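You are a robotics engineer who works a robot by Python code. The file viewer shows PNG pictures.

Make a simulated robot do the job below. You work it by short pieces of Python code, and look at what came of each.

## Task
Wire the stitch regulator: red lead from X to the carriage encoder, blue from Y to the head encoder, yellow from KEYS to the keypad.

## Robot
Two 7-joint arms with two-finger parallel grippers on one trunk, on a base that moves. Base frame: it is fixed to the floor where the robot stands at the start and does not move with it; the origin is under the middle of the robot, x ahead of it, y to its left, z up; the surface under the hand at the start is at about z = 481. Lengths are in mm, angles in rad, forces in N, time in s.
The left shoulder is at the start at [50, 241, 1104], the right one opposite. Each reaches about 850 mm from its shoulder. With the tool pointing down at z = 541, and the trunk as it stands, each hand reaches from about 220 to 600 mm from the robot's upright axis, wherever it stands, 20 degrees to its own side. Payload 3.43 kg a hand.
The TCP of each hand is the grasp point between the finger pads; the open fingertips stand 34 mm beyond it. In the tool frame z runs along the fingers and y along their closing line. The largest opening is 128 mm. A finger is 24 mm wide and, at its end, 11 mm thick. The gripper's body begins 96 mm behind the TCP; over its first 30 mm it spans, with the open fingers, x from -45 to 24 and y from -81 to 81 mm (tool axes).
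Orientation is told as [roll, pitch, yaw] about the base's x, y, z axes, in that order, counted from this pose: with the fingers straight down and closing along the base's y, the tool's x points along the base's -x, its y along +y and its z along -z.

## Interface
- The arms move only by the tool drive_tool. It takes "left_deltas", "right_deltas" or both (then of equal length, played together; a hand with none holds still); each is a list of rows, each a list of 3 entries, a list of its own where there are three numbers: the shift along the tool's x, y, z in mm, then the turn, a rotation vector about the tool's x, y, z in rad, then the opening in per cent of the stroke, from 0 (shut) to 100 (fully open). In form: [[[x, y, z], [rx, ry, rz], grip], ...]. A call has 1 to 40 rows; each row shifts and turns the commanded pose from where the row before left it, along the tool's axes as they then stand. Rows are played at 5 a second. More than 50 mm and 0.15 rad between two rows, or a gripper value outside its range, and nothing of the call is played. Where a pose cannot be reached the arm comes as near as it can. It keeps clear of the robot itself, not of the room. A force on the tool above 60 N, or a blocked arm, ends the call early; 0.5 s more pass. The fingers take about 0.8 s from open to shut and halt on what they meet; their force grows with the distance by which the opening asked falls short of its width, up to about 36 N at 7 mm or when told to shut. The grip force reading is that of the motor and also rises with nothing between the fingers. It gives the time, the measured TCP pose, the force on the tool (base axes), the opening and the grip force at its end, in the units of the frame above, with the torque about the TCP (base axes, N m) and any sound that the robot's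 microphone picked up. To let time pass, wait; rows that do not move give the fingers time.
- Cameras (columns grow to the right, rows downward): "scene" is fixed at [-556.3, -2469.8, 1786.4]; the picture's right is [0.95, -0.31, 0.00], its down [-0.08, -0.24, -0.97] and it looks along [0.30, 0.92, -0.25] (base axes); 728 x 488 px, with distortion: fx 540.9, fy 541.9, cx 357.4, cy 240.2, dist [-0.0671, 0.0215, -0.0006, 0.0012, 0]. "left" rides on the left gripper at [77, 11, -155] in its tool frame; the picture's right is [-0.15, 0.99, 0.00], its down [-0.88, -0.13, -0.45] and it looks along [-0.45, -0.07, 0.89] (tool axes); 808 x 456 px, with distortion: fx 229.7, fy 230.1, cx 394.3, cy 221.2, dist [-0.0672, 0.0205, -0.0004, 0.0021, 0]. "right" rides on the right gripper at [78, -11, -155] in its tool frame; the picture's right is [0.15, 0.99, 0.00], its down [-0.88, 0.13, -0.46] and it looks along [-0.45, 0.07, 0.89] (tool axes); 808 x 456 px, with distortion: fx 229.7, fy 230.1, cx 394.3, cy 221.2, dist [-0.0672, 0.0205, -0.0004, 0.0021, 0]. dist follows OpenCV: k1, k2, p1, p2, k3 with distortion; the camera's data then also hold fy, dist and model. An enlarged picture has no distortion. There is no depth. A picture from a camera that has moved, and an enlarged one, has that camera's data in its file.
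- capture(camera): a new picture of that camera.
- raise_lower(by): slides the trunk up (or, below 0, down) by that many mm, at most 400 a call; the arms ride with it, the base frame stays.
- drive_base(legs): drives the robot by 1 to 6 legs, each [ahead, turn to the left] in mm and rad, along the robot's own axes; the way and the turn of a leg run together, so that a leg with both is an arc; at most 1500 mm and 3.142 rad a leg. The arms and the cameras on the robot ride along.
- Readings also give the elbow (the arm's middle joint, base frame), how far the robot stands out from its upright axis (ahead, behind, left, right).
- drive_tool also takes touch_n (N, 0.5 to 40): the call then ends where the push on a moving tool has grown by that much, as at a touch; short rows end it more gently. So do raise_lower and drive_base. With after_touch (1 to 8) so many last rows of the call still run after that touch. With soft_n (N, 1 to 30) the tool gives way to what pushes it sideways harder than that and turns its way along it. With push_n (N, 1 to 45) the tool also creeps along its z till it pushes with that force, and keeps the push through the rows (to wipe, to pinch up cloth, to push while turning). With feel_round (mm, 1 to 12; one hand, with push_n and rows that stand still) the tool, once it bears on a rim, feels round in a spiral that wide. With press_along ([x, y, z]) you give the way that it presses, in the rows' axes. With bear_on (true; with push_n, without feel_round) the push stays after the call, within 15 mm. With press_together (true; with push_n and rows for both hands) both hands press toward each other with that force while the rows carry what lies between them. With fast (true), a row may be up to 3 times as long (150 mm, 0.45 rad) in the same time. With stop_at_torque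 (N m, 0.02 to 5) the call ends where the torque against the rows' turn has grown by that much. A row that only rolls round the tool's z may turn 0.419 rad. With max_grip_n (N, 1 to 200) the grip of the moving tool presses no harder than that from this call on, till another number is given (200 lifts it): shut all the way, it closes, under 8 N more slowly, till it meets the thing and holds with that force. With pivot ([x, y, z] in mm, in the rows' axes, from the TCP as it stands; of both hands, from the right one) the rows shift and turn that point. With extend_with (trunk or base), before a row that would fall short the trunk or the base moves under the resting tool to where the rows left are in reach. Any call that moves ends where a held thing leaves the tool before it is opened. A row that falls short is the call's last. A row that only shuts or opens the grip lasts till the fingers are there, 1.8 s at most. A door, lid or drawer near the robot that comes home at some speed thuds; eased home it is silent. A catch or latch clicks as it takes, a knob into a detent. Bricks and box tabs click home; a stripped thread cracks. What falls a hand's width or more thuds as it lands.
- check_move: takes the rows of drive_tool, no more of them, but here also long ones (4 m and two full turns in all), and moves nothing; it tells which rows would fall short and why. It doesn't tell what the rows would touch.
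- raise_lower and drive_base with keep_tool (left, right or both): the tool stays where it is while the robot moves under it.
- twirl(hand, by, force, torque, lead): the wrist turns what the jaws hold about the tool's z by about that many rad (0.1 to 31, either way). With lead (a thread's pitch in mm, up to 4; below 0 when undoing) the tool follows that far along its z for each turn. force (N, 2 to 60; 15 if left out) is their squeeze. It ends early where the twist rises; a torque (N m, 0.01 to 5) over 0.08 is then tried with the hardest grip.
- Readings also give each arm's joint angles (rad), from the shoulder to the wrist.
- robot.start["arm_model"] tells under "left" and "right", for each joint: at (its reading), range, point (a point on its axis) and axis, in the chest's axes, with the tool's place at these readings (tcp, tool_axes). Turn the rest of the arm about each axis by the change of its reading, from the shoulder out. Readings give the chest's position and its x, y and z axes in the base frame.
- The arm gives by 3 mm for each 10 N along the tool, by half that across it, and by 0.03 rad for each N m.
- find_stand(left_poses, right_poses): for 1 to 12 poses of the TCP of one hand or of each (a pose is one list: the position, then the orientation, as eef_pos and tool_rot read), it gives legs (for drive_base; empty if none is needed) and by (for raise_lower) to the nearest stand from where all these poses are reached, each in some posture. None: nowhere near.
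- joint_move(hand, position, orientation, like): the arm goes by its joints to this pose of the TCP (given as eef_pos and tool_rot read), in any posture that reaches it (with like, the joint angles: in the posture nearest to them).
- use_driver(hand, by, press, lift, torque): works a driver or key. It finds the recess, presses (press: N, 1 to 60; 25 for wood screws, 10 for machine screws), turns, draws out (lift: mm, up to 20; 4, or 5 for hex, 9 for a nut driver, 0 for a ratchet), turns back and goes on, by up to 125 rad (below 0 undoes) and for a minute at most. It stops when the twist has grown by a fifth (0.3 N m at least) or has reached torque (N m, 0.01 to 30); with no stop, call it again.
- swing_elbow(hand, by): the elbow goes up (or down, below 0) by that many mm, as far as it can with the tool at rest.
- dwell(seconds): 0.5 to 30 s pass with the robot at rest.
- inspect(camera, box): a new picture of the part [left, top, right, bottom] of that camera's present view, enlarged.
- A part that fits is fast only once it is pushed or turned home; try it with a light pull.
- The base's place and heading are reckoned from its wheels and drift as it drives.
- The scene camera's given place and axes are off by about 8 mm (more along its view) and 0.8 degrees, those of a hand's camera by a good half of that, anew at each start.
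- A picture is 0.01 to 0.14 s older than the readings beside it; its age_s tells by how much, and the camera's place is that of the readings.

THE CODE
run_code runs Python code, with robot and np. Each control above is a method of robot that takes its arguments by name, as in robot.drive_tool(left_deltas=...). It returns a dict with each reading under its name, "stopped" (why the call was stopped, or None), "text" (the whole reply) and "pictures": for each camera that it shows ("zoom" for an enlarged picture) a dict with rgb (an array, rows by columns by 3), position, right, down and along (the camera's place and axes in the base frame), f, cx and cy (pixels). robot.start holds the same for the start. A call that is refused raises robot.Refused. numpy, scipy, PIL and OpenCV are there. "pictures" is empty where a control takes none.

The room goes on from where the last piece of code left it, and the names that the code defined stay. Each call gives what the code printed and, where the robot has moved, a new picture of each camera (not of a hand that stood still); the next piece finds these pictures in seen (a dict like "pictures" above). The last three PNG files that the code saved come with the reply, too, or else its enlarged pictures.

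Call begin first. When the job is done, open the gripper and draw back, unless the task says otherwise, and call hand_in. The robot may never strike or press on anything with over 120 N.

Request:
begin()

```text
The code runs in /workdir/runs/start0.
clock: 0.0
left_eef_pos: [428.1, 105.4, 1136.2]
left_tool_rot: [-0.002, -0.002, 0.003]
left_wrist_force: [0.0, -0.2, 0.5]
left_moment: [0.01, 0.02, 0.01]
left_gripper_width: 127.9
left_grasp_force: 0.0
left_joint angles: [2.028, 0.414, -1.335, 1.456, -1.164, 2.011, -1.957]
left_elbow: [309.7, 345.6, 1236.9]
right_eef_pos: [275.1, -548.3, 1043.5]
right_tool_rot: [0.001, 0.0, 0.002]
right_wrist_force: [-0.1, -0.5, -0.3]
right_moment: [0.0, 0.02, 0.02]
right_gripper_width: 128.2
right_grasp_force: 0.1
right_joint angles: [2.053, -0.026, 1.408, 1.759, 1.065, 1.637, 1.351]
right_elbow: [321.9, -256.8, 1250.7]
trunk travel left (down, up): [-275.0, 126.0]
robot x, y, heading: [-3.8, 0.6, 0.004]
stands out: [473.0, 280.0, 416.0, 629.0]
chest position: [-0.6, 0.8, 1104.6]
chest axes: [[1.0, 0.0, 0.0], [0.0, 1.0, 0.0], [0.0, 0.0, 1.0]]
at 0 s; pictures: scene, right, left
```

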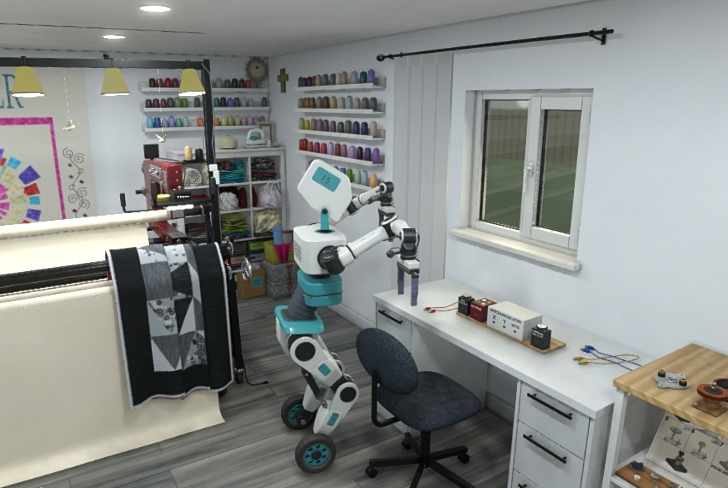

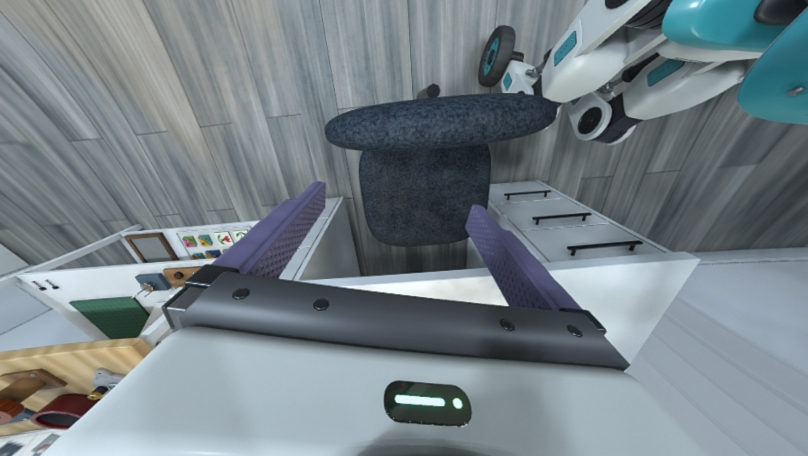

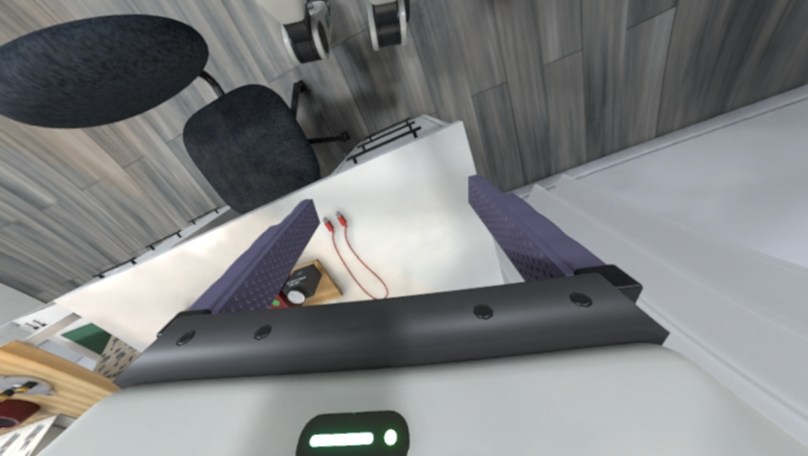

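```python
import pprint
print({k:v for k,v in robot.start.items() if k not in('pictures','text')})
r=robot.inspect(camera='scene',box=[410,280,660,400])
r=robot.inspect(camera='scene',box=[450,285,570,365])
r=robot.inspect(camera='left',box=[240,180,420,320])
print(r['text'])
for k,v in robot.start['pictures'].items():
    print(k,{a:b for a,b in v.items() if a!='rgb'})
```

```text
{'stopped': None, 'clock': 0.0, 'left_eef_pos': [428.1, 105.4, 1136.2], 'left_tool_rot': [-0.002, -0.002, 0.003], 'left_wrist_force': [0.0, -0.2, 0.5], 'left_moment': [0.01, 0.02, 0.01], 'left_gripper_width': 127.9, 'left_grasp_force': 0.0, 'left_joint angles': [2.028, 0.414, -1.335, 1.456, -1.164, 2.011, -1.957], 'left_elbow': [309.7, 345.6, 1236.9], 'right_eef_pos': [275.1, -548.3, 1043.5], 'right_tool_rot': [0.001, 0.0, 0.002], 'right_wrist_force': [-0.1, -0.5, -0.3], 'right_moment': [0.0, 0.02, 0.02], 'right_gripper_width': 128.2, 'right_grasp_force': 0.1, 'right_joint angles': [2.053, -0.026, 1.408, 1.759, 1.065, 1.637, 1.351], 'right_elbow': [321.9, -256.8, 1250.7], 'trunk travel left (down, up)': [-275.0, 126.0], 'robot x, y, heading': [-3.8, 0.6, 0.004], 'stands out': [473.0, 280.0, 416.0, 629.0], 'chest position': [-0.6, 0.8, 1104.6], 'chest axes': [[1.0, 0.0, 0.0], [0.0, 1.0, 0.0], [0.0, 0.0, 1.0]], 'arm_model': {'left': {'at': [2.02807, 0.41417, -1.33483, 1.45595, -1.16483, 2.00992, -1.95564], 'range': [[-1.15192, 2.96706], [-0.40143, 2.56563], [-2.56563, 2.56563], [0.03491, 2.51327], [-2.86234, 2.86234], [-2.00713, 2.00713], [-3.00197, 3.00197]], 'point': [[50.0, 176.7, 0.0], [50.0, 241.1, 0.0], [126.4, 278.6, 37.6], [309.6, 348.1, 132.9], [358.0, 277.7, 181.0], [427.5, 106.7, 268.0], [427.5, 106.6, 213.0]], 'axis': [[0.0, -1.0, 0.0], [-0.4415, 0.0, 0.8973], [-0.8214, -0.4024, -0.4042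], [0.5136, -0.2139, -0.8309], [-0.3404, 0.8381, -0.4262], [0.9264, 0.3765, 0.0005], [-0.0009, 0.0009, 1.0]], 'slides': [False, False, False, False, False, False, False], 'tcp': [427.7, 106.5, 32.0], 'tool_axes': [[-1.0, -0.0011, -0.0009], [-0.0011, 1.0, -0.0009], [0.0009, -0.0009, -1.0]]}, 'right': {'at': [2.05198, -0.02688, 1.40813, 1.75859, 1.06483, 1.63677, 1.35123], 'range': [[-1.15192, 2.96706], [-0.40143, 2.56563], [-2.56563, 2.56563], [0.03491, 2.51327], [-2.86234, 2.86234], [-2.00713, 2.00713], [-3.00197, 3.00197]], 'point': [[50.0, -176.8, 0.0], [50.0, -241.2, 0.0], [132.4, -238.7, 43.0], [323.7, -252.6, 146.5], [320.1, -349.2, 162.6], [276.1, -547.9, 176.2], [276.1, -548.0, 121.2]], 'axis': [[0.0, -1.0, 0.0], [0.4628, 0.0, -0.8865], [0.8861, 0.0268, 0.4626], [0.4605, -0.162, -0.8727], [-0.2161, -0.9741, 0.0667], [0.9763, -0.2166, 0.0], [-0.0002, -0.0007, -1.0]], 'slides': [False, False, False, False, False, False, False], 'tcp': [276.0, -548.1, -59.8], 'tool_axes': [[-1.0, -0.0012, 0.0002], [-0.0012, 1.0, -0.0007], [-0.0002, -0.0007, -1.0]]}}}
3.13 times; it has an f, cx and cy of its own
scene {'position': array([ -556.3, -2469.8,  1786.4]), 'right': array([ 0.9511, -0.309 ,  0.    ]), 'down': array([-0.0766, -0.2356, -0.9688]), 'along': array([ 0.2994,  0.9214, -0.2477]), 'f': 540.9, 'cx': 357.4, 'cy': 240.2, 'fy': 541.9, 'dist': array([-0.0671,  0.0215, -0.0006,  0.0012,  0.    ]), 'model': 'radial', 'age_s': 0.05}
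right {'position': array([ 198.8, -559.9, 1198.5]), 'right': array([-1.482e-01,  9.889e-01, -7.000e-04]), 'down': array([0.8806, 0.1322, 0.4552]), 'along': array([ 0.4503,  0.0669, -0.8904]), 'f': 229.7, 'cx': 394.3, 'cy': 221.2, 'fy': 230.1, 'dist': array([-0.0672,  0.0205, -0.0004,  0.0021,  0.    ]), 'model': 'radial', 'age_s': 0.044}
left {'position': array([ 350.1,  118.2, 1291.4]), 'right': array([ 0.1441,  0.9896, -0.001 ]), 'down': array([ 0.8809, -0.1278,  0.4558]), 'along': array([ 0.4509, -0.0665, -0.8901]), 'f': 229.7, 'cx': 394.3, 'cy': 221.2, 'fy': 230.1, 'dist': array([-0.0672,  0.0205, -0.0004,  0.0021,  0.    ]), 'model': 'radial', 'age_s': 0.023}
at 0 s; pictures: 002_zoom.png, 003_zoom.png, 004_zoom.png
```

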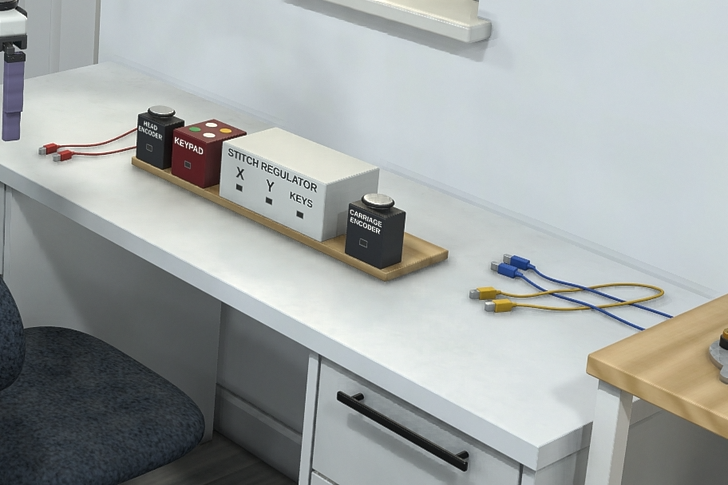

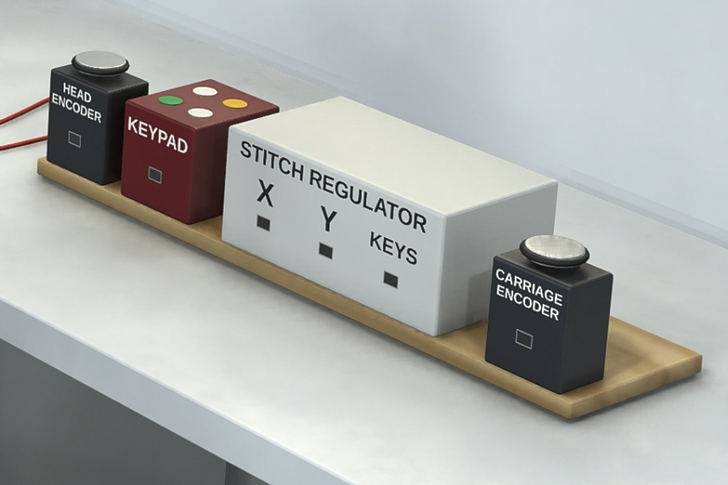

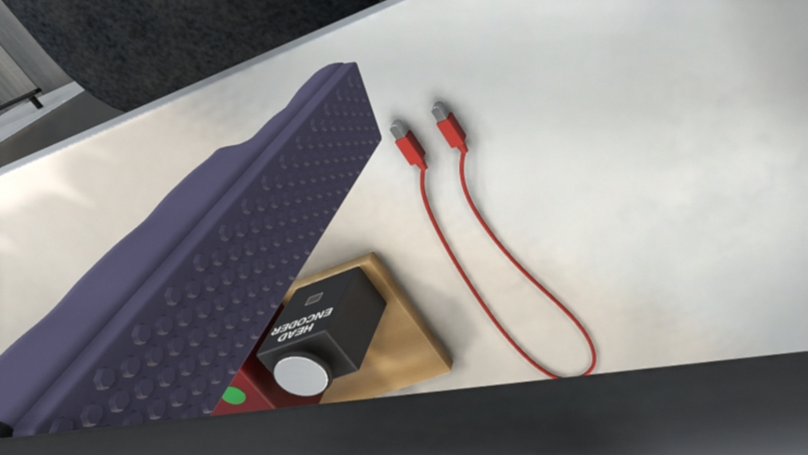

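```python
import cv2, time
from scipy.spatial.transform import Rotation as Rot
from PIL import Image, ImageDraw
np.set_printoptions(precision=3,suppress=True,linewidth=150)
def Kmat(p): return np.array([[p['f'],0,p['cx']],[0,p.get('fy',p['f']),p['cy']],[0,0,1.]])
def Rcam(p):
    M=np.array([p['right'],p['down'],p['along']],float)
    u,s,vt=np.linalg.svd(M); return u@vt
def ray(p,uv):
    d=p.get('dist',None)
    d=np.zeros(5) if d is None else np.array(d,float)
    n=cv2.undistortPointsIter(np.array([[uv]],float),Kmat(p),d,None,None,(3,50,1e-9))[0,0]
    v=Rcam(p).T@np.array([n[0],n[1],1.]); return np.array(p['position'],float),v/np.linalg.norm(v)
def onz(p,uv,z):
    o,v=ray(p,uv); return o+v*(z-o[2])/v[2]
def onplane(p,uv,p0,n):
    o,v=ray(p,uv); return o+v*np.dot(np.array(p0)-o,n)/np.dot(v,n)
def proj(p,X):
    X=np.atleast_2d(np.array(X,float)); c=(X-p['position'])@Rcam(p).T
    d=p.get('dist',None); d=np.zeros(5) if d is None else np.array(d,float)
    uv,_=cv2.projectPoints(c,np.zeros(3),np.zeros(3),Kmat(p),d); return uv[:,0]
def tri(obs):
    A=np.zeros((3,3));b=np.zeros(3);rs=[]
    for p,uv in obs:
        o,v=ray(p,uv);M=np.eye(3)-np.outer(v,v);A+=M;b+=M@o;rs.append((o,M))
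    X=np.linalg.solve(A,b); return X,np.array([np.linalg.norm(M@(X-o)) for o,M in rs])
S0=robot.start['pictures']
zs1=robot.inspect(camera='scene',box=[410,280,660,400])['pictures']['zoom']
zs2=robot.inspect(camera='scene',box=[450,285,570,365])['pictures']['zoom']
zl=robot.inspect(camera='left',box=[240,180,420,320])['pictures']['zoom']
print({a:b for a,b in zl.items() if a!='rgb'})
print('encoder top',tri([(zs2,(100,61)),(zl,(301,376))]))
print('green',tri([(zs2,(170,100)),(zl,(233,396))]))
print('socket',tri([(zs2,(75,140)),(zl,(313,299))]))
print('red1',tri([(zs1,(51,148)),(zl,(451,131))]))
print('red2',tri([(zs1,(65,155)),(zl,(410,149))]))
print('deskcorner',tri([(S0['scene'],(374,294)),(S0['left'],(462,122))]))
```

```text
{'position': array([ 350.1,  118.2, 1291.4]), 'right': array([ 0.144,  0.99 , -0.001]), 'down': array([ 0.881, -0.128,  0.456]), 'along': array([ 0.451, -0.067, -0.89 ]), 'f': 720.1, 'cx': 615.8, 'cy': 133.0, 'age_s': 0.023}
encoder top (array([ 758.588, -206.165,  849.14 ]), array([2.434, 2.434]))
green (array([ 782.708, -280.444,  838.346]), array([2.521, 2.521]))
socket (array([ 733.615, -213.288,  782.658]), array([0.992, 0.992]))
red1 (array([610.552, -64.067, 739.751]), array([3.024, 3.024]))
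red2 (array([ 621.191, -103.272,  740.081]), array([1.88, 1.88]))
deskcorner (array([417.201, 260.776, 730.778]), array([12.129, 12.129]))
at 0 s; pictures: 005_zoom.png, 006_zoom.png, 007_zoom.png
```

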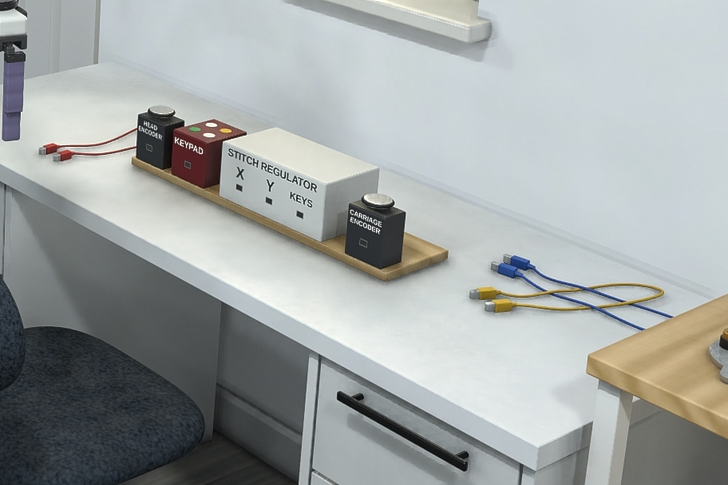

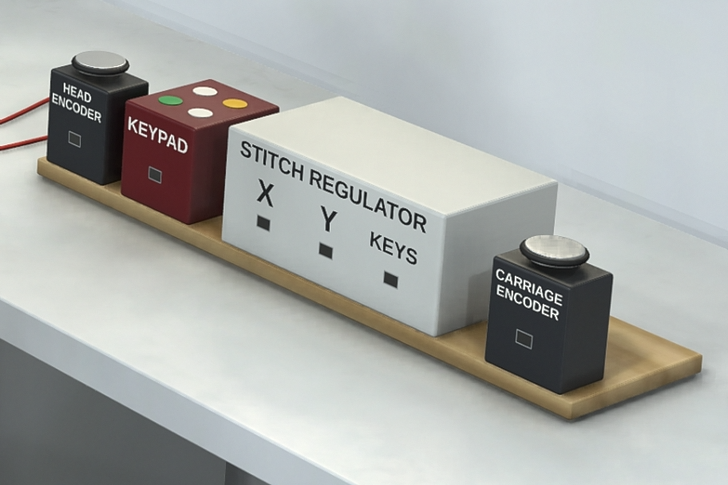

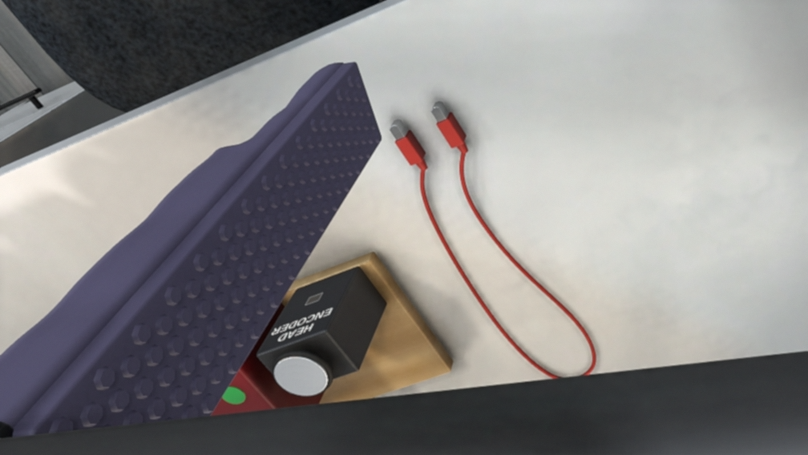

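```python
Z=733
for n,uv in dict(deskFR=(537,447),deskF1=(0,165),deskF2=(300,325),deskBL=(113,63),deskBR=(720,295),Y1=(485,293),Y2=(500,307),B1=(507,270),B2=(518,261),Yloop=(663,292),blueend=(673,318),blueend2=(643,329)).items(): print(n,onz(zs1,uv,Z))
for n,uv in dict(bFL=(38,173),bFR=(570,421),bBR=(702,372)).items(): print(n,onz(zs2,uv,Z))
for n,uv in dict(head=(75,140),key=(155,175),X=(263,222),Y=(326,250),K=(391,279),car=(524,339)).items(): print(n,onz(zs2,uv,783))
print('left cam')
for uv in [(462,122),(240,218),(56,300),(500,272)]: print(onz(S0['left'],uv,Z))
print('right cam')
for uv in [(700,257),(350,277)]: print(onz(S0['right'],uv,Z))
print('chair back')
for uv in [(325,131),(557,112),(440,96),(440,147)]: print(onz(S0['right'],uv,780),onz(S0['right'],uv,850))
print(tri([(S0['right'],(325,131)),(S0['left'],(0,70))]))
print(tri([(S0['right'],(557,112)),(S0['left'],(208,52))]))
print('seat')
for uv in [(360,150),(490,150),(370,240),(470,240)]: print(onz(S0['right'],uv,481))
print('wheel',onz(S0['right'],(498,55),120))
r=robot.inspect(camera='scene',box=[260,290,520,488])
r=robot.inspect(camera='scene',box=[560,320,728,440])
```

```text
deskFR [  763.929 -1136.752   733.   ]
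deskF1 [499.112 -93.099 733.   ]
deskF2 [ 667.061 -777.949  733.   ]
deskBL [964.809 367.775 733.   ]
deskBR [1313.634 -890.865  733.   ]
Y1 [ 986.252 -777.714  733.   ]
Y2 [ 976.511 -821.131  733.   ]
B1 [1071.281 -724.814  733.   ]
B2 [1109.619 -704.316  733.   ]
Yloop [1240.853 -857.055  733.   ]
blueend [1189.815 -925.836  733.   ]
blueend2 [1123.075 -938.521  733.   ]
bFL [ 727.92  -161.783  733.   ]
bFR [ 867.665 -701.404  733.   ]
bBR [1011.666 -663.857  733.   ]
head [ 731.606 -215.375  783.   ]
key [ 756.093 -304.834  783.   ]
X [ 787.348 -417.588  783.   ]
Y [ 803.938 -480.677  783.   ]
K [ 820.225 -543.238  783.   ]
car [ 850.798 -664.271  783.   ]
left cam
[405.559 264.279 733.   ]
[ 561.064 -350.165  733.   ]
[  769.956 -1149.719   733.   ]
[856.95  377.746 733.   ]
right cam
[420.226 275.564 733.   ]
[ 613.625 -615.572  733.   ]
chair back
[ 255.379 -673.075  780.   ] [ 245.915 -654.145  850.   ]
[ 164.333 -286.97   780.   ] [ 170.098 -332.621  850.   ]
[ 173.803 -489.072  780.   ] [ 177.984 -500.919  850.   ]
[ 252.932 -470.448  780.   ] [ 243.877 -485.41   850.   ]
(array([ 218.573, -660.382,  762.989]), array([41.681, 41.681]))
(array([ 172.949, -254.789,  725.141]), array([13.313, 13.313]))
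seat
[ 336.388 -645.753  481.   ]
[ 275.961 -252.334  481.   ]
[ 651.339 -582.731  481.   ]
[ 597.084 -218.904  481.   ]
wheel [ -45.774 -183.657  120.   ]
at 0 s; pictures: 008_zoom.png, 009_zoom.png
```

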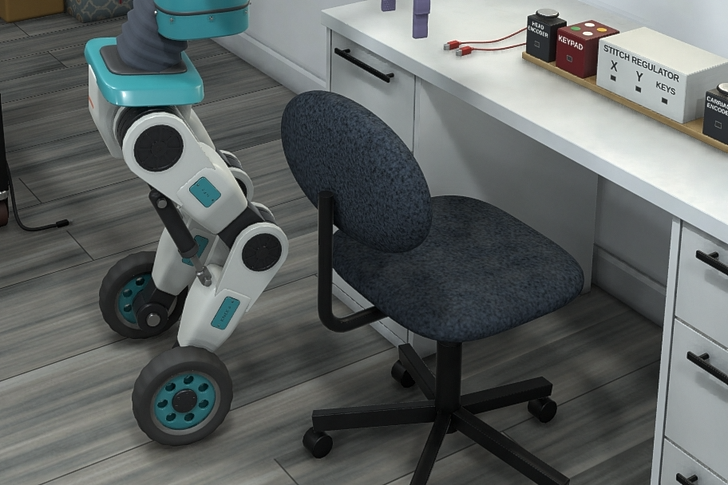

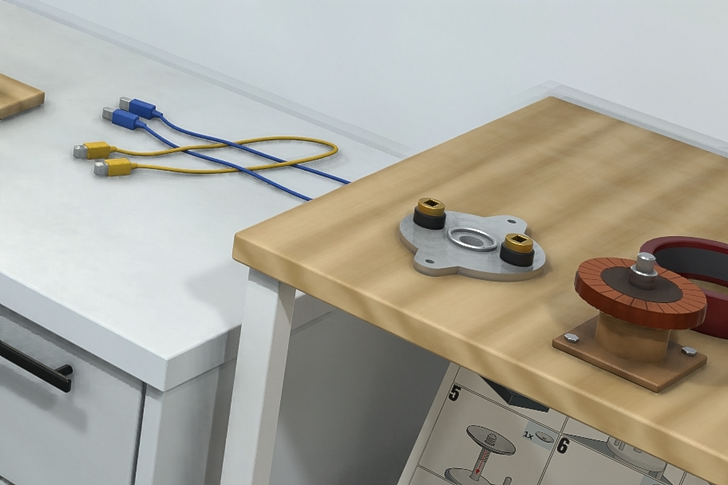

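```python
TH=np.arctan2(0.249,0.968)
def Rz(a): return Rot.from_euler('z',a).as_matrix()
def toD(X): return Rz(-TH)@np.array(X,float)
def frD(X): return Rz(TH)@np.array(X,float)
R0=np.diag([-1.,1,-1])
def rpy2R(r): return Rot.from_euler('xyz',r).as_matrix()@R0
def R2rpy(R): return Rot.from_matrix(R@R0).as_euler('xyz')
zc=robot.inspect(camera='scene',box=[260,290,520,488])['pictures']['zoom']
for uv in [(317,445),(403,374),(543,410)]: print('caster',toD(onz(zc,uv,28)))
print('hub',toD(onz(zc,(448,410),100)))
print('wheels',onz(zc,(182,443),0),onz(zc,(135,338),0))
for uv in [(290,250),(260,246),(153,148),(84,100),(205,95)]: print('leg',onplane(zc,uv,[0,-150,0],[0,1,0]))
for uv in [(318,320),(325,195),(320,92)]: print('chair',toD(onplane(zc,uv,frD([0,-520,0]),frD([0,1,0]))))
sc=S0['scene']
for uv in [(232,382),(225,420),(0,480),(268,383)]: print('frame',toD(onz(sc,uv,0)))
print('bench corner',toD(onz(sc,(615,381),850)),toD(onz(sc,(728,425),850)),toD(onz(sc,(692,344),850)))
print(robot.dwell(seconds=0.5)['text'])
```

```text
caster [ 114.484 -379.138   28.   ]
caster [ 404.079 -286.642   28.   ]
caster [ 577.936 -542.971   28.   ]
hub [ 344.919 -510.026  100.   ]
wheels [ -45.289 -212.871    0.   ] [-62.955 179.207   0.   ]
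leg [ 209.543 -150.     362.343]
leg [ 143.901 -150.     383.42 ]
leg [ -76.068 -150.     638.399]
leg [-208.283 -150.     758.972]
leg [  31.576 -150.     736.757]
chair [  19.368 -520.     424.691]
chair [  32.48  -520.     671.682]
chair [  20.117 -520.     872.147]
frame [-136.567  896.958    0.   ]
frame [-326.454  490.8      0.   ]
frame [-1468.722   553.838     0.   ]
frame [ 61.676 759.664   0.   ]
bench corner [  504.973 -1319.641   850.   ] [  544.884 -1673.873   850.   ] [ 1042.837 -1319.188   850.   ]
clock: 0.5
left_eef_pos: [428.1, 105.4, 1136.2]
left_tool_rot: [-0.002, 0.0, 0.003]
left_wrist_force: [0.2, -0.6, 0.7]
left_mean force: [-0.29, 0.05, -0.07]
left_moment: [0.02, 0.01, -0.01]
left_gripper_width: 127.9
left_grasp_force: 0.0
left_joint angles: [2.028, 0.414, -1.335, 1.456, -1.164, 2.011, -1.957]
left_elbow: [309.7, 345.6, 1236.9]
right_eef_pos: [275.1, -548.3, 1043.5]
right_tool_rot: [0.001, 0.0, 0.002]
right_wrist_force: [0.3, 0.0, -0.5]
right_mean force: [0.51, 0.02, 0.28]
right_moment: [-0.02, -0.02, 0.01]
right_gripper_width: 128.2
right_grasp_force: 0.0
right_joint angles: [2.053, -0.026, 1.408, 1.759, 1.065, 1.637, 1.351]
right_elbow: [321.9, -256.8, 1250.7]
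trunk travel left (down, up): [-275.0, 126.0]
robot x, y, heading: [-3.8, 0.6, 0.004]
stands out: [473.0, 280.0, 416.0, 629.0]
chest position: [-0.6, 0.8, 1104.7]
chest axes: [[1.0, 0.0, 0.0], [0.0, 1.0, 0.0], [0.0, 0.0, 1.0]]
at 1 s; pictures: scene, 010_zoom.png
```

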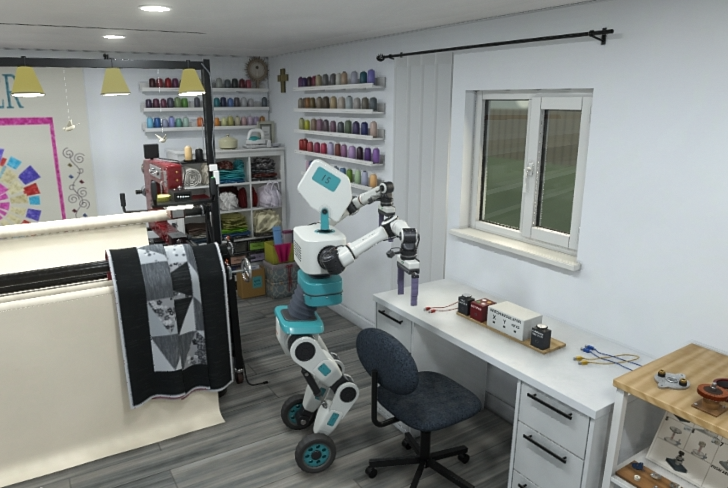

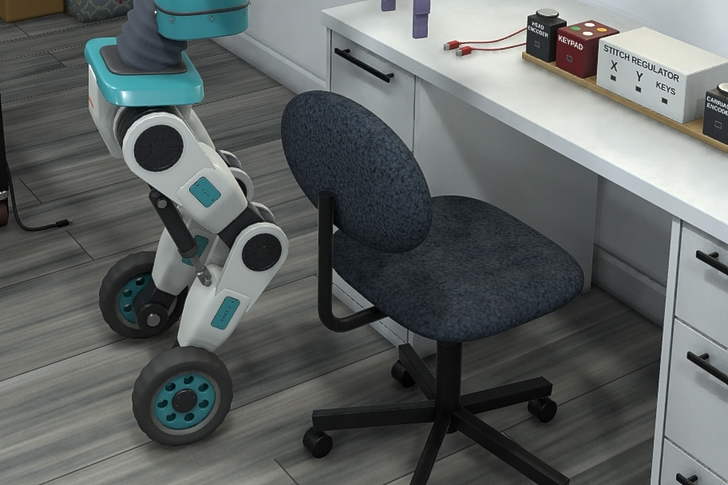

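```python
ST={}
def upd(r):
    for k,v in r.items():
        if k not in('pictures','text'): ST[k]=v
    return r
def pose(h): return np.array(ST[h+'_eef_pos'],float), rpy2R(ST[h+'_tool_rot'])
def poseD(h):
    p,R=pose(h); return toD(p), R2rpy(Rz(-TH)@R)
def RD(r): return Rz(TH)@rpy2R(r)
GR={'left':100,'right':100}
def rows_to(p0,Ra,p1,Rb,g,step=40,astep=0.12,nmin=1):
    rv=Rot.from_matrix(Ra.T@Rb).as_rotvec()
    n=int(max(nmin,np.ceil(np.linalg.norm(p1-p0)/step),np.ceil(np.linalg.norm(rv)/astep)))
    rows=[];R=Ra.copy()
    for i in range(n):
        rows.append([[float(a) for a in R.T@((p1-p0)/n)],[float(a) for a in rv/n],float(g)])
        R=R@Rot.from_rotvec(rv/n).as_matrix()
    return rows
def show(h,r=None):
    p,a=poseD(h)
    print(h,'D',np.round(p,1),a,'F',np.round(toD(ST[h+'_wrist_force']),1),'w',ST[h+'_gripper_width'],'gf',ST[h+'_grasp_force'],'q',ST[h+'_joint angles'],'elb',np.round(toD(ST[h+'_elbow'])), '' if r is None or r['stopped'] is None else 'STOP '+str(r['stopped']))
    if r is not None:
        for l in r['text'].split('\n'):
            if not l.startswith(('left_','right_','clock','trunk travel','robot x','stands out','chest','at ')): print('   >',l)
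def base():
    x,y,a=ST['robot x, y, heading']; print('base D',np.round(toD([x,y,0]),1),round(a-TH,3),'chest',np.round(toD(ST['chest position']),1),ST['trunk travel left (down, up)'],ST['stands out'])
def mv(h,pD=None,rD=None,g=None,step=40,astep=0.12,quiet=False,**kw):
    p0,Ra=pose(h)
    p1=p0 if pD is None else frD(pD); Rb=Ra if rD is None else (RD(rD) if np.ndim(rD)==1 else Rz(TH)@rD)
    if g is not None: GR[h]=g
    rows=rows_to(p0,Ra,p1,Rb,GR[h],step,astep)
    for i in range(0,len(rows),40):
        r=upd(robot.drive_tool(**{h+'_deltas':rows[i:i+40]},**kw))
        if r['stopped']: break
    if not quiet or r['stopped']: show(h,r)
    return r
def chk(h,way):
    p0,Ra=pose(h); rows=[]
    for pD,rD in way:
        p1=frD(pD);Rb=RD(rD)
        rows+=rows_to(p0,Ra,p1,Rb,GR[h],step=100,astep=0.3); p0,Ra=p1,Rb
    r=robot.check_move(**{h+'_deltas':rows}); print(len(rows),'rows:',r['text'])
    return r
r=upd(robot.drive_base(legs=[[80,0],[0,0.248],[85,0]]))
show('left',r);show('right');base()
```

```text
left D [ 576.1   84.  1135.5] [-0.002  0.    -0.004] F [-0.3  0.6 -0.4] w 127.9 gf 0.1 q [2.028, 0.414, -1.333, 1.456, -1.164, 2.011, -1.955] elb [ 461.  326. 1236.] STOP stopped in leg 3: the robot was blocked (base on something outside, ahead, 0.23 m up); the commanded pose is now the measured one
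   > stops so far: 1
   > stopped in leg 3: the robot was blocked (base on something outside, ahead, 0.23 m up); the commanded pose is now the measured one
right D [ 420.8 -570.5 1044.4] [ 0.    -0.001 -0.003] F [-0.1 -0.4  1. ] w 128.2 gf 0.2 q [2.051, -0.028, 1.408, 1.759, 1.066, 1.637, 1.351] elb [ 469. -277. 1251.] 
base D [147.4 -20.5   0. ] -0.005 chest [ 147.5  -20.3 1102.9] [-275.0, 126.0] [473.0, 280.0, 416.0, 629.0]
at 5 s; pictures: scene, right, left
```

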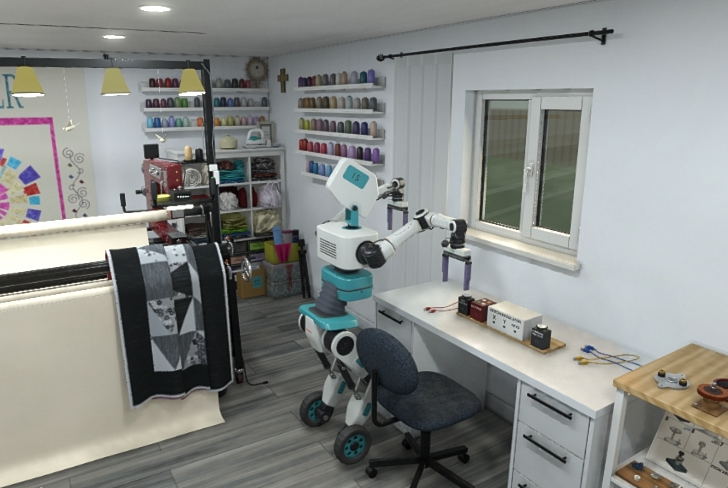

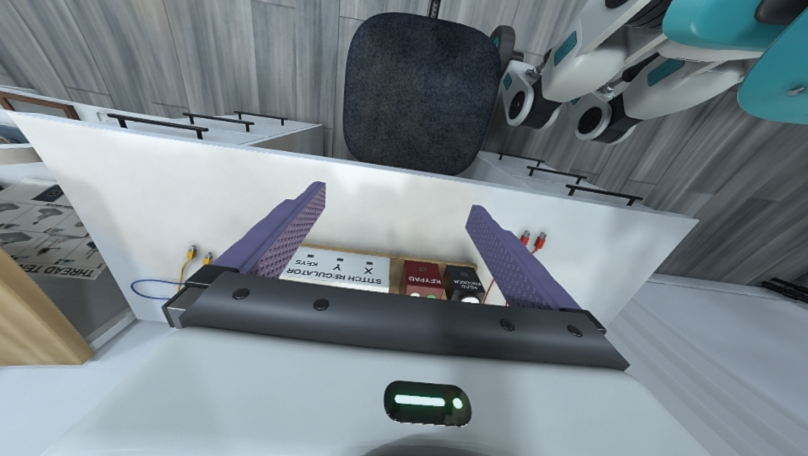

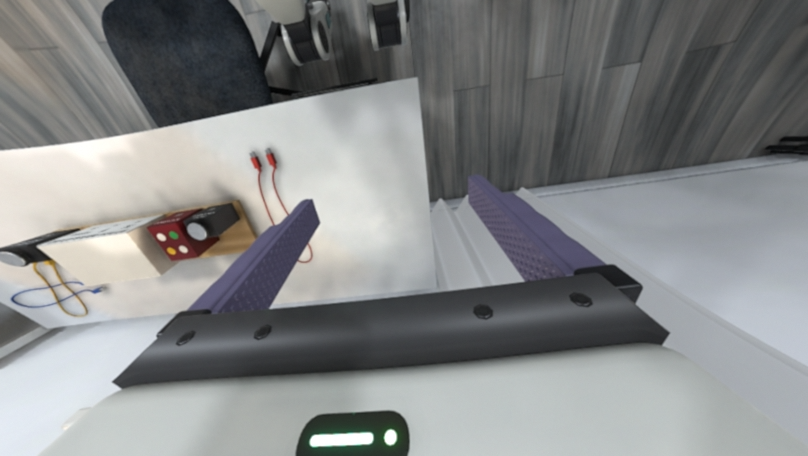

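```python
r=upd(robot.drive_base(legs=[[-15,0]])); base()
zc2=robot.inspect(camera='scene',box=[260,290,520,488])['pictures']['zoom']
chk('right',[([500,-570,930],[0,-0.5,0])])
chk('left',[([560,-130,900],[0,0,0])])
```

```text
base D [135. -22.   0.] -0.001 chest [ 133.4  -19.8 1104.2] [-275.0, 126.0] [472.0, 280.0, 416.0, 629.0]
2 rows: every row is in reach
4 rows: every row is in reach
at 6 s; pictures: scene, right, left, 016_zoom.png
```

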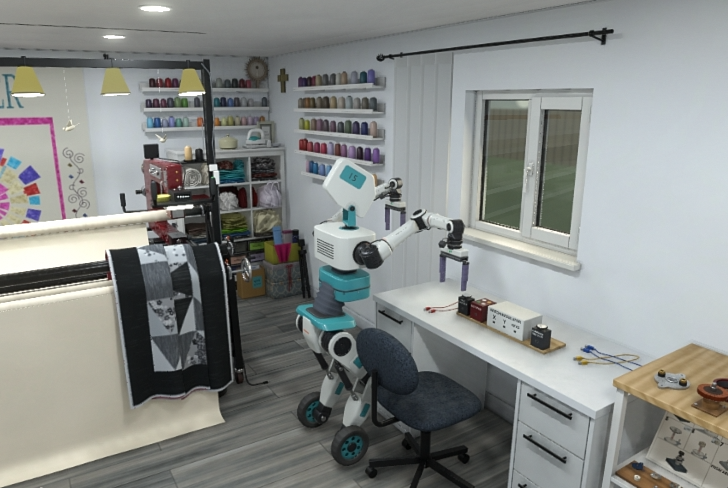

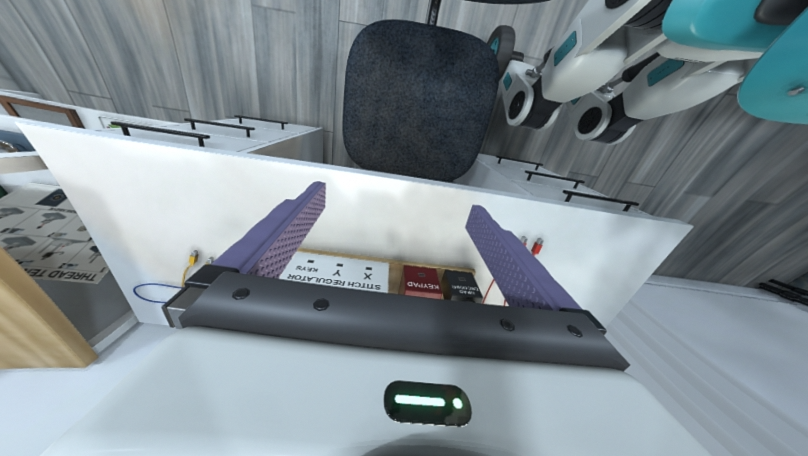

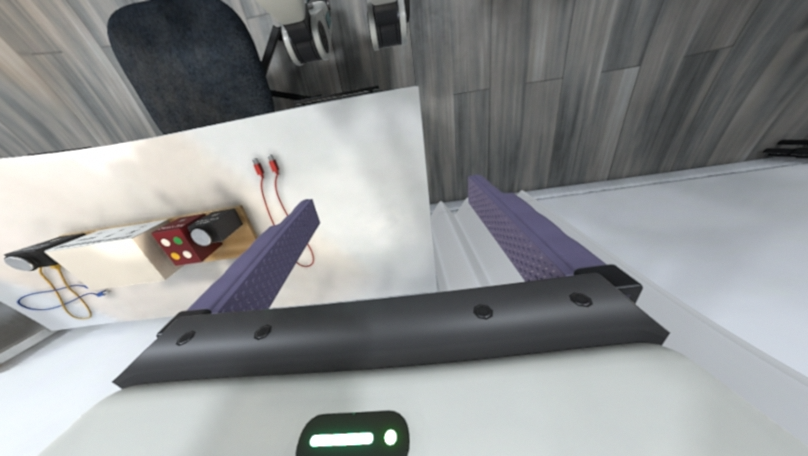

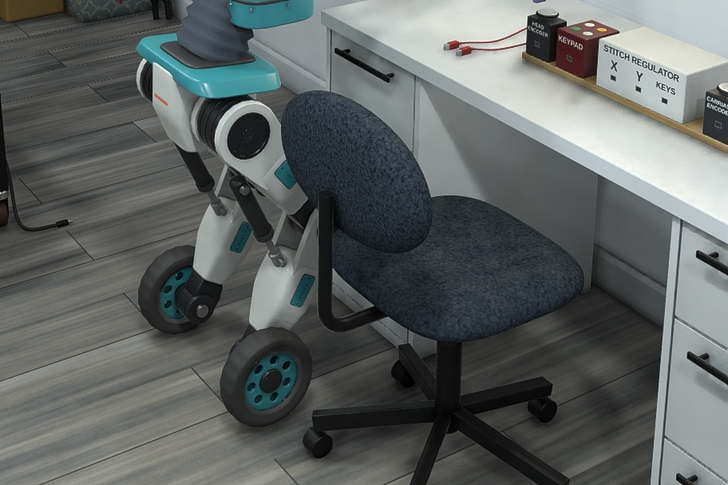

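```python
r=mv('right',[520,-590,880],[0,-0.6,0])
r=mv('left',[560,-190,880],[0,0,0])
base()
```

```text
right D [ 519.1 -589.5  879.6] [-0.008 -0.6    0.007] F [-0.9  0.6  0.1] w 128.2 gf 0.0 q [1.953, 0.162, 1.913, 1.906, 1.88, 1.36, 0.997] elb [ 465. -333. 1214.] 
   > right joints allow a turn about the tool's z of: [2.094, -4.363]
   > stops so far: 1
left D [ 561.2 -180.6  889. ] [ 0.     0.    -0.004] F [-0.7  0.4 -0.4] w 127.9 gf 0.1 q [1.742, -0.311, -1.735, 1.037, -1.321, 1.471, -1.819] elb [ 471.  104. 1148.] 
   > left hand out of reach, approached as far as the arm can: row 10 (row 10: the arm would meet the robot's body; short by 13.0 mm and 0.0 rad)
   > left joints allow a turn about the tool's z of: [1.047, 0.0]
   > stops so far: 1
base D [134.9 -22.    0. ] -0.001 chest [ 133.7  -19.4 1104. ] [-275.0, 126.0] [473.0, 280.0, 305.0, 648.0]
at 10 s; pictures: scene, right, left
```

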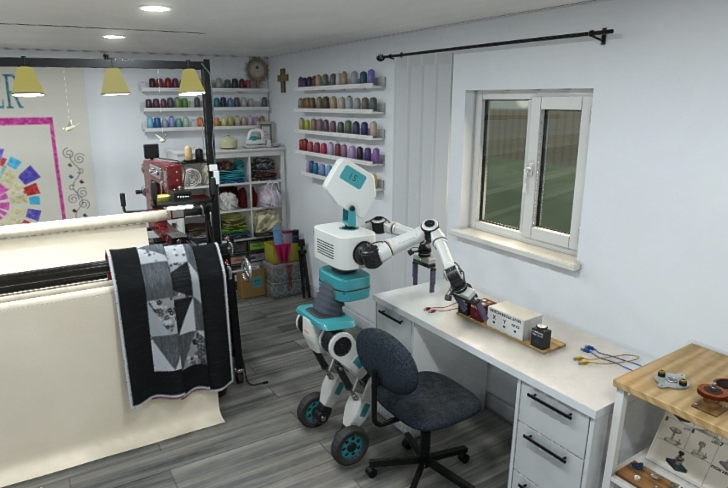

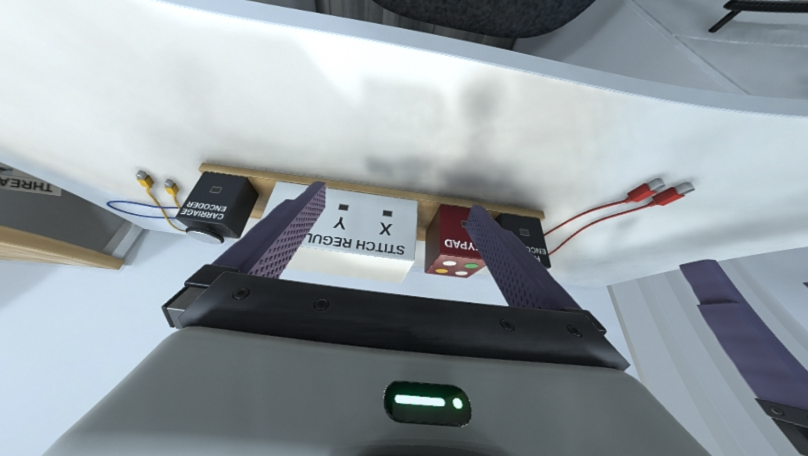

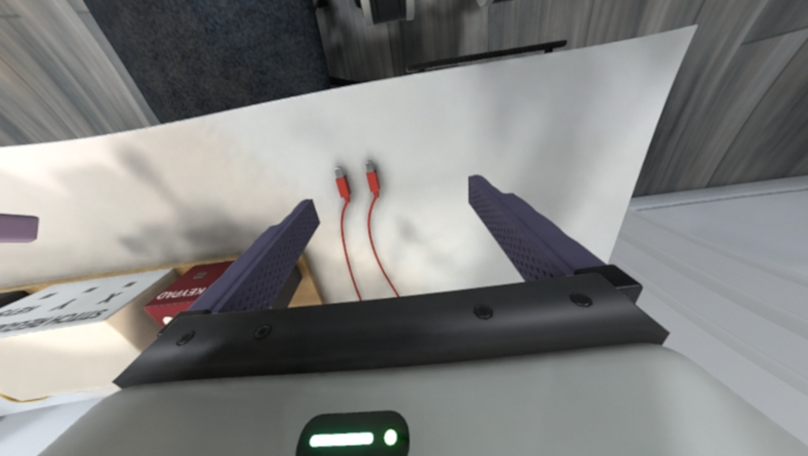

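```python
LOG={}
def zoom(cam,c,w=134,name=None):
    H,W=(488,728) if cam=='scene' else (456,808)
    h=w*H/W
    l=float(np.clip(c[0]-w/2,0,W-w)); t=float(np.clip(c[1]-h/2,0,H-h))
    z=robot.inspect(camera=cam,box=[int(round(l)),int(round(t)),int(round(l+w)),int(round(t+h))])['pictures']['zoom']
    if cam!='scene': z['tool']=pose(cam)
    z['cam']=cam
    if name: LOG[name]=z
    return z
z=zoom('right',(368,215),110,'a1'); z=zoom('right',(660,192),110,'a2'); z=zoom('left',(357,182),110,'a3')
print({k:(LOG[k]['f'],LOG[k]['cx'],LOG[k]['cy'],LOG[k]['rgb'].shape) for k in LOG})
```

```text
{'a1': (1670.7, 598.7, 273.1, (455, 808, 3)), 'a2': (1605.6, -1530.5, 440.7, (455, 808, 3)), 'a3': (1655.8, 679.1, 514.2, (455, 808, 3))}
at 10 s; pictures: 023_zoom.png, 024_zoom.png, 025_zoom.png
```

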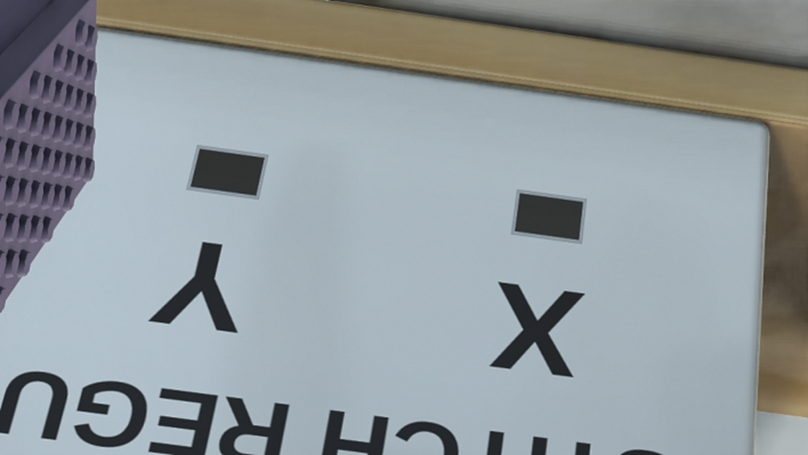

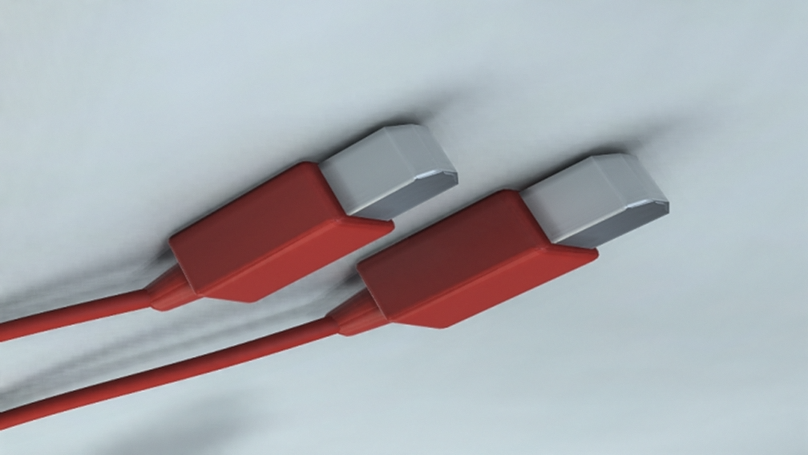

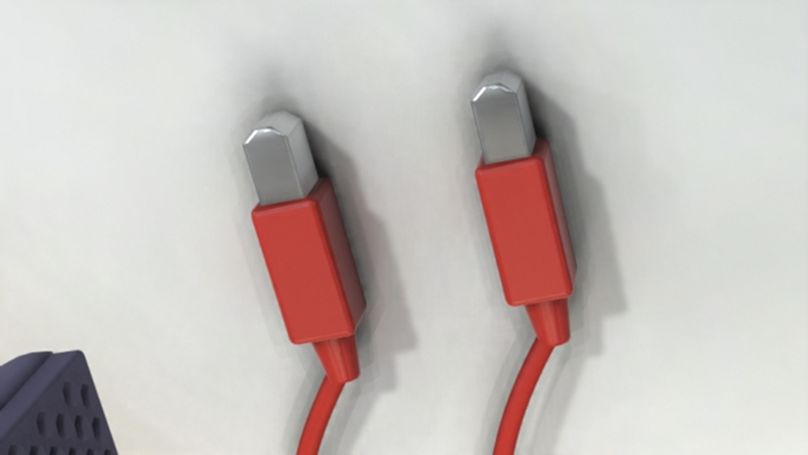

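```python
a1,a2,a3=LOG['a1'],LOG['a2'],LOG['a3']
def T(*obs):
    X,e=tri(obs); return toD(X),e
for n,(u2,u3) in dict(A_tf_r=((350,220),(252,210)),A_tf_l=((395,225),(316,199)),A_tr_r=((198,293),(291,343)),A_tr_l=((250,303),(355,334)),A_nose_r=((415,177),(243,144)),A_nose_l=((458,183),(287,136)),
   B_tf_r=((553,246),(476,168)),B_tf_l=((599,255),(540,157)),B_tr_r=((388,320),(507,305)),B_tr_l=((442,329),(573,296))).items():
    print(n,T((a2,u2),(a3,u3)))
def onD(p,uv,axis,val):
    n=np.zeros(3);n[axis]=1
    return toD(onplane(p,uv,frD(n*val),frD(n)))
for uv in [(312,160),(168,238),(350,220),(198,293),(320,165),(385,126),(415,177),(352,213)]: print(uv,onD(a2,uv,1,-262))
for uv in [(519,193),(583,201),(579,239),(515,231),(199,149),(264,157),(257,195),(191,187)]: print(uv,onD(a1,uv,0,657))
```

```text
A_tf_r (array([ 556.493, -255.926,  765.892]), array([2.8, 2.8]))
A_tf_l (array([ 557.049, -245.08 ,  764.377]), array([3.2, 3.2]))
A_tr_r (array([ 581.576, -255.912,  764.797]), array([2.711, 2.711]))
A_tr_l (array([ 581.944, -244.241,  764.713]), array([2.987, 2.987]))
A_nose_r (array([ 546.007, -255.116,  763.905]), array([3.258, 3.258]))
A_nose_l (array([ 545.781, -247.301,  764.015]), array([3.252, 3.252]))
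B_tf_r (array([ 555.612, -216.402,  765.252]), array([3.122, 3.122]))
B_tf_l (array([ 556.059, -205.485,  764.647]), array([3.645, 3.645]))
B_tr_r (array([ 580.871, -216.21 ,  764.67 ]), array([3.16, 3.16]))
B_tr_l (array([ 581.086, -204.31 ,  764.634]), array([3.246, 3.246]))
(312, 160) [ 556.407 -262.     756.343]
(168, 238) [ 580.821 -262.     756.068]
(350, 220) [ 556.112 -262.     769.799]
(198, 293) [ 580.637 -262.     768.896]
(320, 165) [ 555.807 -262.     757.938]
(385, 126) [ 545.671 -262.     757.379]
(415, 177) [ 545.883 -262.     768.256]
(352, 213) [ 555.396 -262.     768.812]
(519, 193) [ 657.    -595.082  790.997]
(583, 201) [ 657.    -582.115  790.853]
(579, 239) [ 657.    -582.138  799.71 ]
(515, 231) [ 657.    -594.942  799.827]
(199, 149) [ 657.    -659.03   790.785]
(264, 157) [ 657.    -646.208  790.612]
(257, 195) [ 657.    -646.003  799.452]
(191, 187) [ 657.    -658.851  799.628]
at 10 s; pictures: none, as the robot has not moved
```

```python
r=mv('left',[520,60,960],[0,0,0])
from scipy import ndimage as ndi
def quad_refine(gray,q,half=4):
    lines=[]
    for i in range(4):
        a,b=q[i],q[(i+1)%4]; d=(b-a)/np.linalg.norm(b-a); n=np.array([-d[1],d[0]])
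        pts=[]
        for t in np.linspace(0.2,0.8,15):
            c=a+(b-a)*t; s=np.arange(-half,half+0.01,0.25)
            P=c[None]+s[:,None]*n[None]
            v=ndi.map_coordinates(gray,[P[:,1],P[:,0]],order=1)
            g=np.gradient(v); g=g*np.sign(np.dot(c-q.mean(0),n)); g=np.clip(g,0,None)**2
            if g.sum()>0: pts.append(c+n*(g*s).sum()/g.sum())
        pts=np.array(pts); m=pts.mean(0); u,s,vt=np.linalg.svd(pts-m); nn=vt[1]; lines.append((nn,nn@m))
    out=[]
    for i in range(4):
        (n1,c1),(n2,c2)=lines[i-1],lines[i]; out.append(np.linalg.solve(np.array([n1,n2]),[c1,c2]))
    return np.array(out)
def sockc(cD,w=13,h=9):
    return np.array([frD(np.array(cD)+[0,a*w/2,b*h/2]) for a,b in[(1,1),(-1,1),(-1,-1),(1,-1)]])
def find_sock(z,cD,tol=90):
    pr=proj(z,sockc(cD)); A=cv2.contourArea(pr.astype(np.float32))
    gray=z['rgb'].astype(float).mean(2); gs=ndi.gaussian_filter(gray,1)
    c=pr.mean(0); x0,y0=np.clip(c.astype(int),[0,0],[807,454])
    loc=gs[max(0,y0-70):y0+70,max(0,x0-70):x0+70]; th=np.percentile(loc,3)*0.6+np.percentile(loc,80)*0.4
    cs,_=cv2.findContours((gs<th).astype(np.uint8),cv2.RETR_LIST,cv2.CHAIN_APPROX_NONE)
    best=None
    for k in cs:
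        a=cv2.contourArea(k)
        if not 0.65*A<a<1.45*A: continue
        q=cv2.approxPolyDP(k,0.04*cv2.arcLength(k,True),True)[:,0].astype(float)
        if len(q)!=4 or abs(cv2.contourArea(q.astype(np.float32))/a-1)>0.15: continue
        dd=np.linalg.norm(q.mean(0)-c)
        if dd<tol and (best is None or dd<best[0]): best=(dd,q)
    if best is None: return None
    q=best[1]; pc=pr-c+q.mean(0)
    idx=[int(np.argmin(np.linalg.norm(q-p,axis=1))) for p in pc]
    if len(set(idx))<4: return None
    return quad_refine(gray,q[idx],3)
SOCK={'X':[657,-588.5,795],'Y':[657,-652.5,795],'K':[657,-716.5,795]}
CAL={'right':[],'left':[]}
def calview(h,names='XYK'):
    p=robot.capture(camera=h)['pictures'][h]; got=[]
    for n in names:
        uv=proj(p,frD(SOCK[n]))[0]
        if not(40<uv[0]<770 and 25<uv[1]<320): continue
        z=zoom(h,uv,134)
        q=find_sock(z,SOCK[n])
        if q is not None:
            z2={k:v for k,v in z.items() if k!='rgb'}; CAL[h].append((n,z2,q)); got.append((n,np.round(q.mean(0)-proj(z,frD(SOCK[n]))[0],1)))
    print(got)
calview('right')
views=[([560,-620,850],[0,-0.6,0]),([580,-600,840],[0,-0.2,0]),([570,-560,850],[0,-0.5,-0.6]),([540,-660,850],[0,-0.7,0.5]),([540,-620,820],[0,-1.0,0]),([560,-640,900],[0.35,-0.5,0]),([560,-600,880],[-0.35,-0.4,0])]
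chk('right',views)
```

```text
left D [517.5  60.8 960.3] [-0.008 -0.001  0.002] F [-0.5  0.4 -0.1] w 127.9 gf 0.0 q [1.899, 0.52, -1.637, 1.934, -1.272, 1.553, -1.73] elb [ 451.  356. 1191.] 
   > left joints allow a turn about the tool's z of: [1.222, -5.236]
   > stops so far: 1
[('X', array([-2.5, -0.4])), ('Y', array([-2.1, -1.2]))]
18 rows: every row is in reach
at 12 s; pictures: scene, left, 028_zoom.png, 029_zoom.png, 030_zoom.png
```

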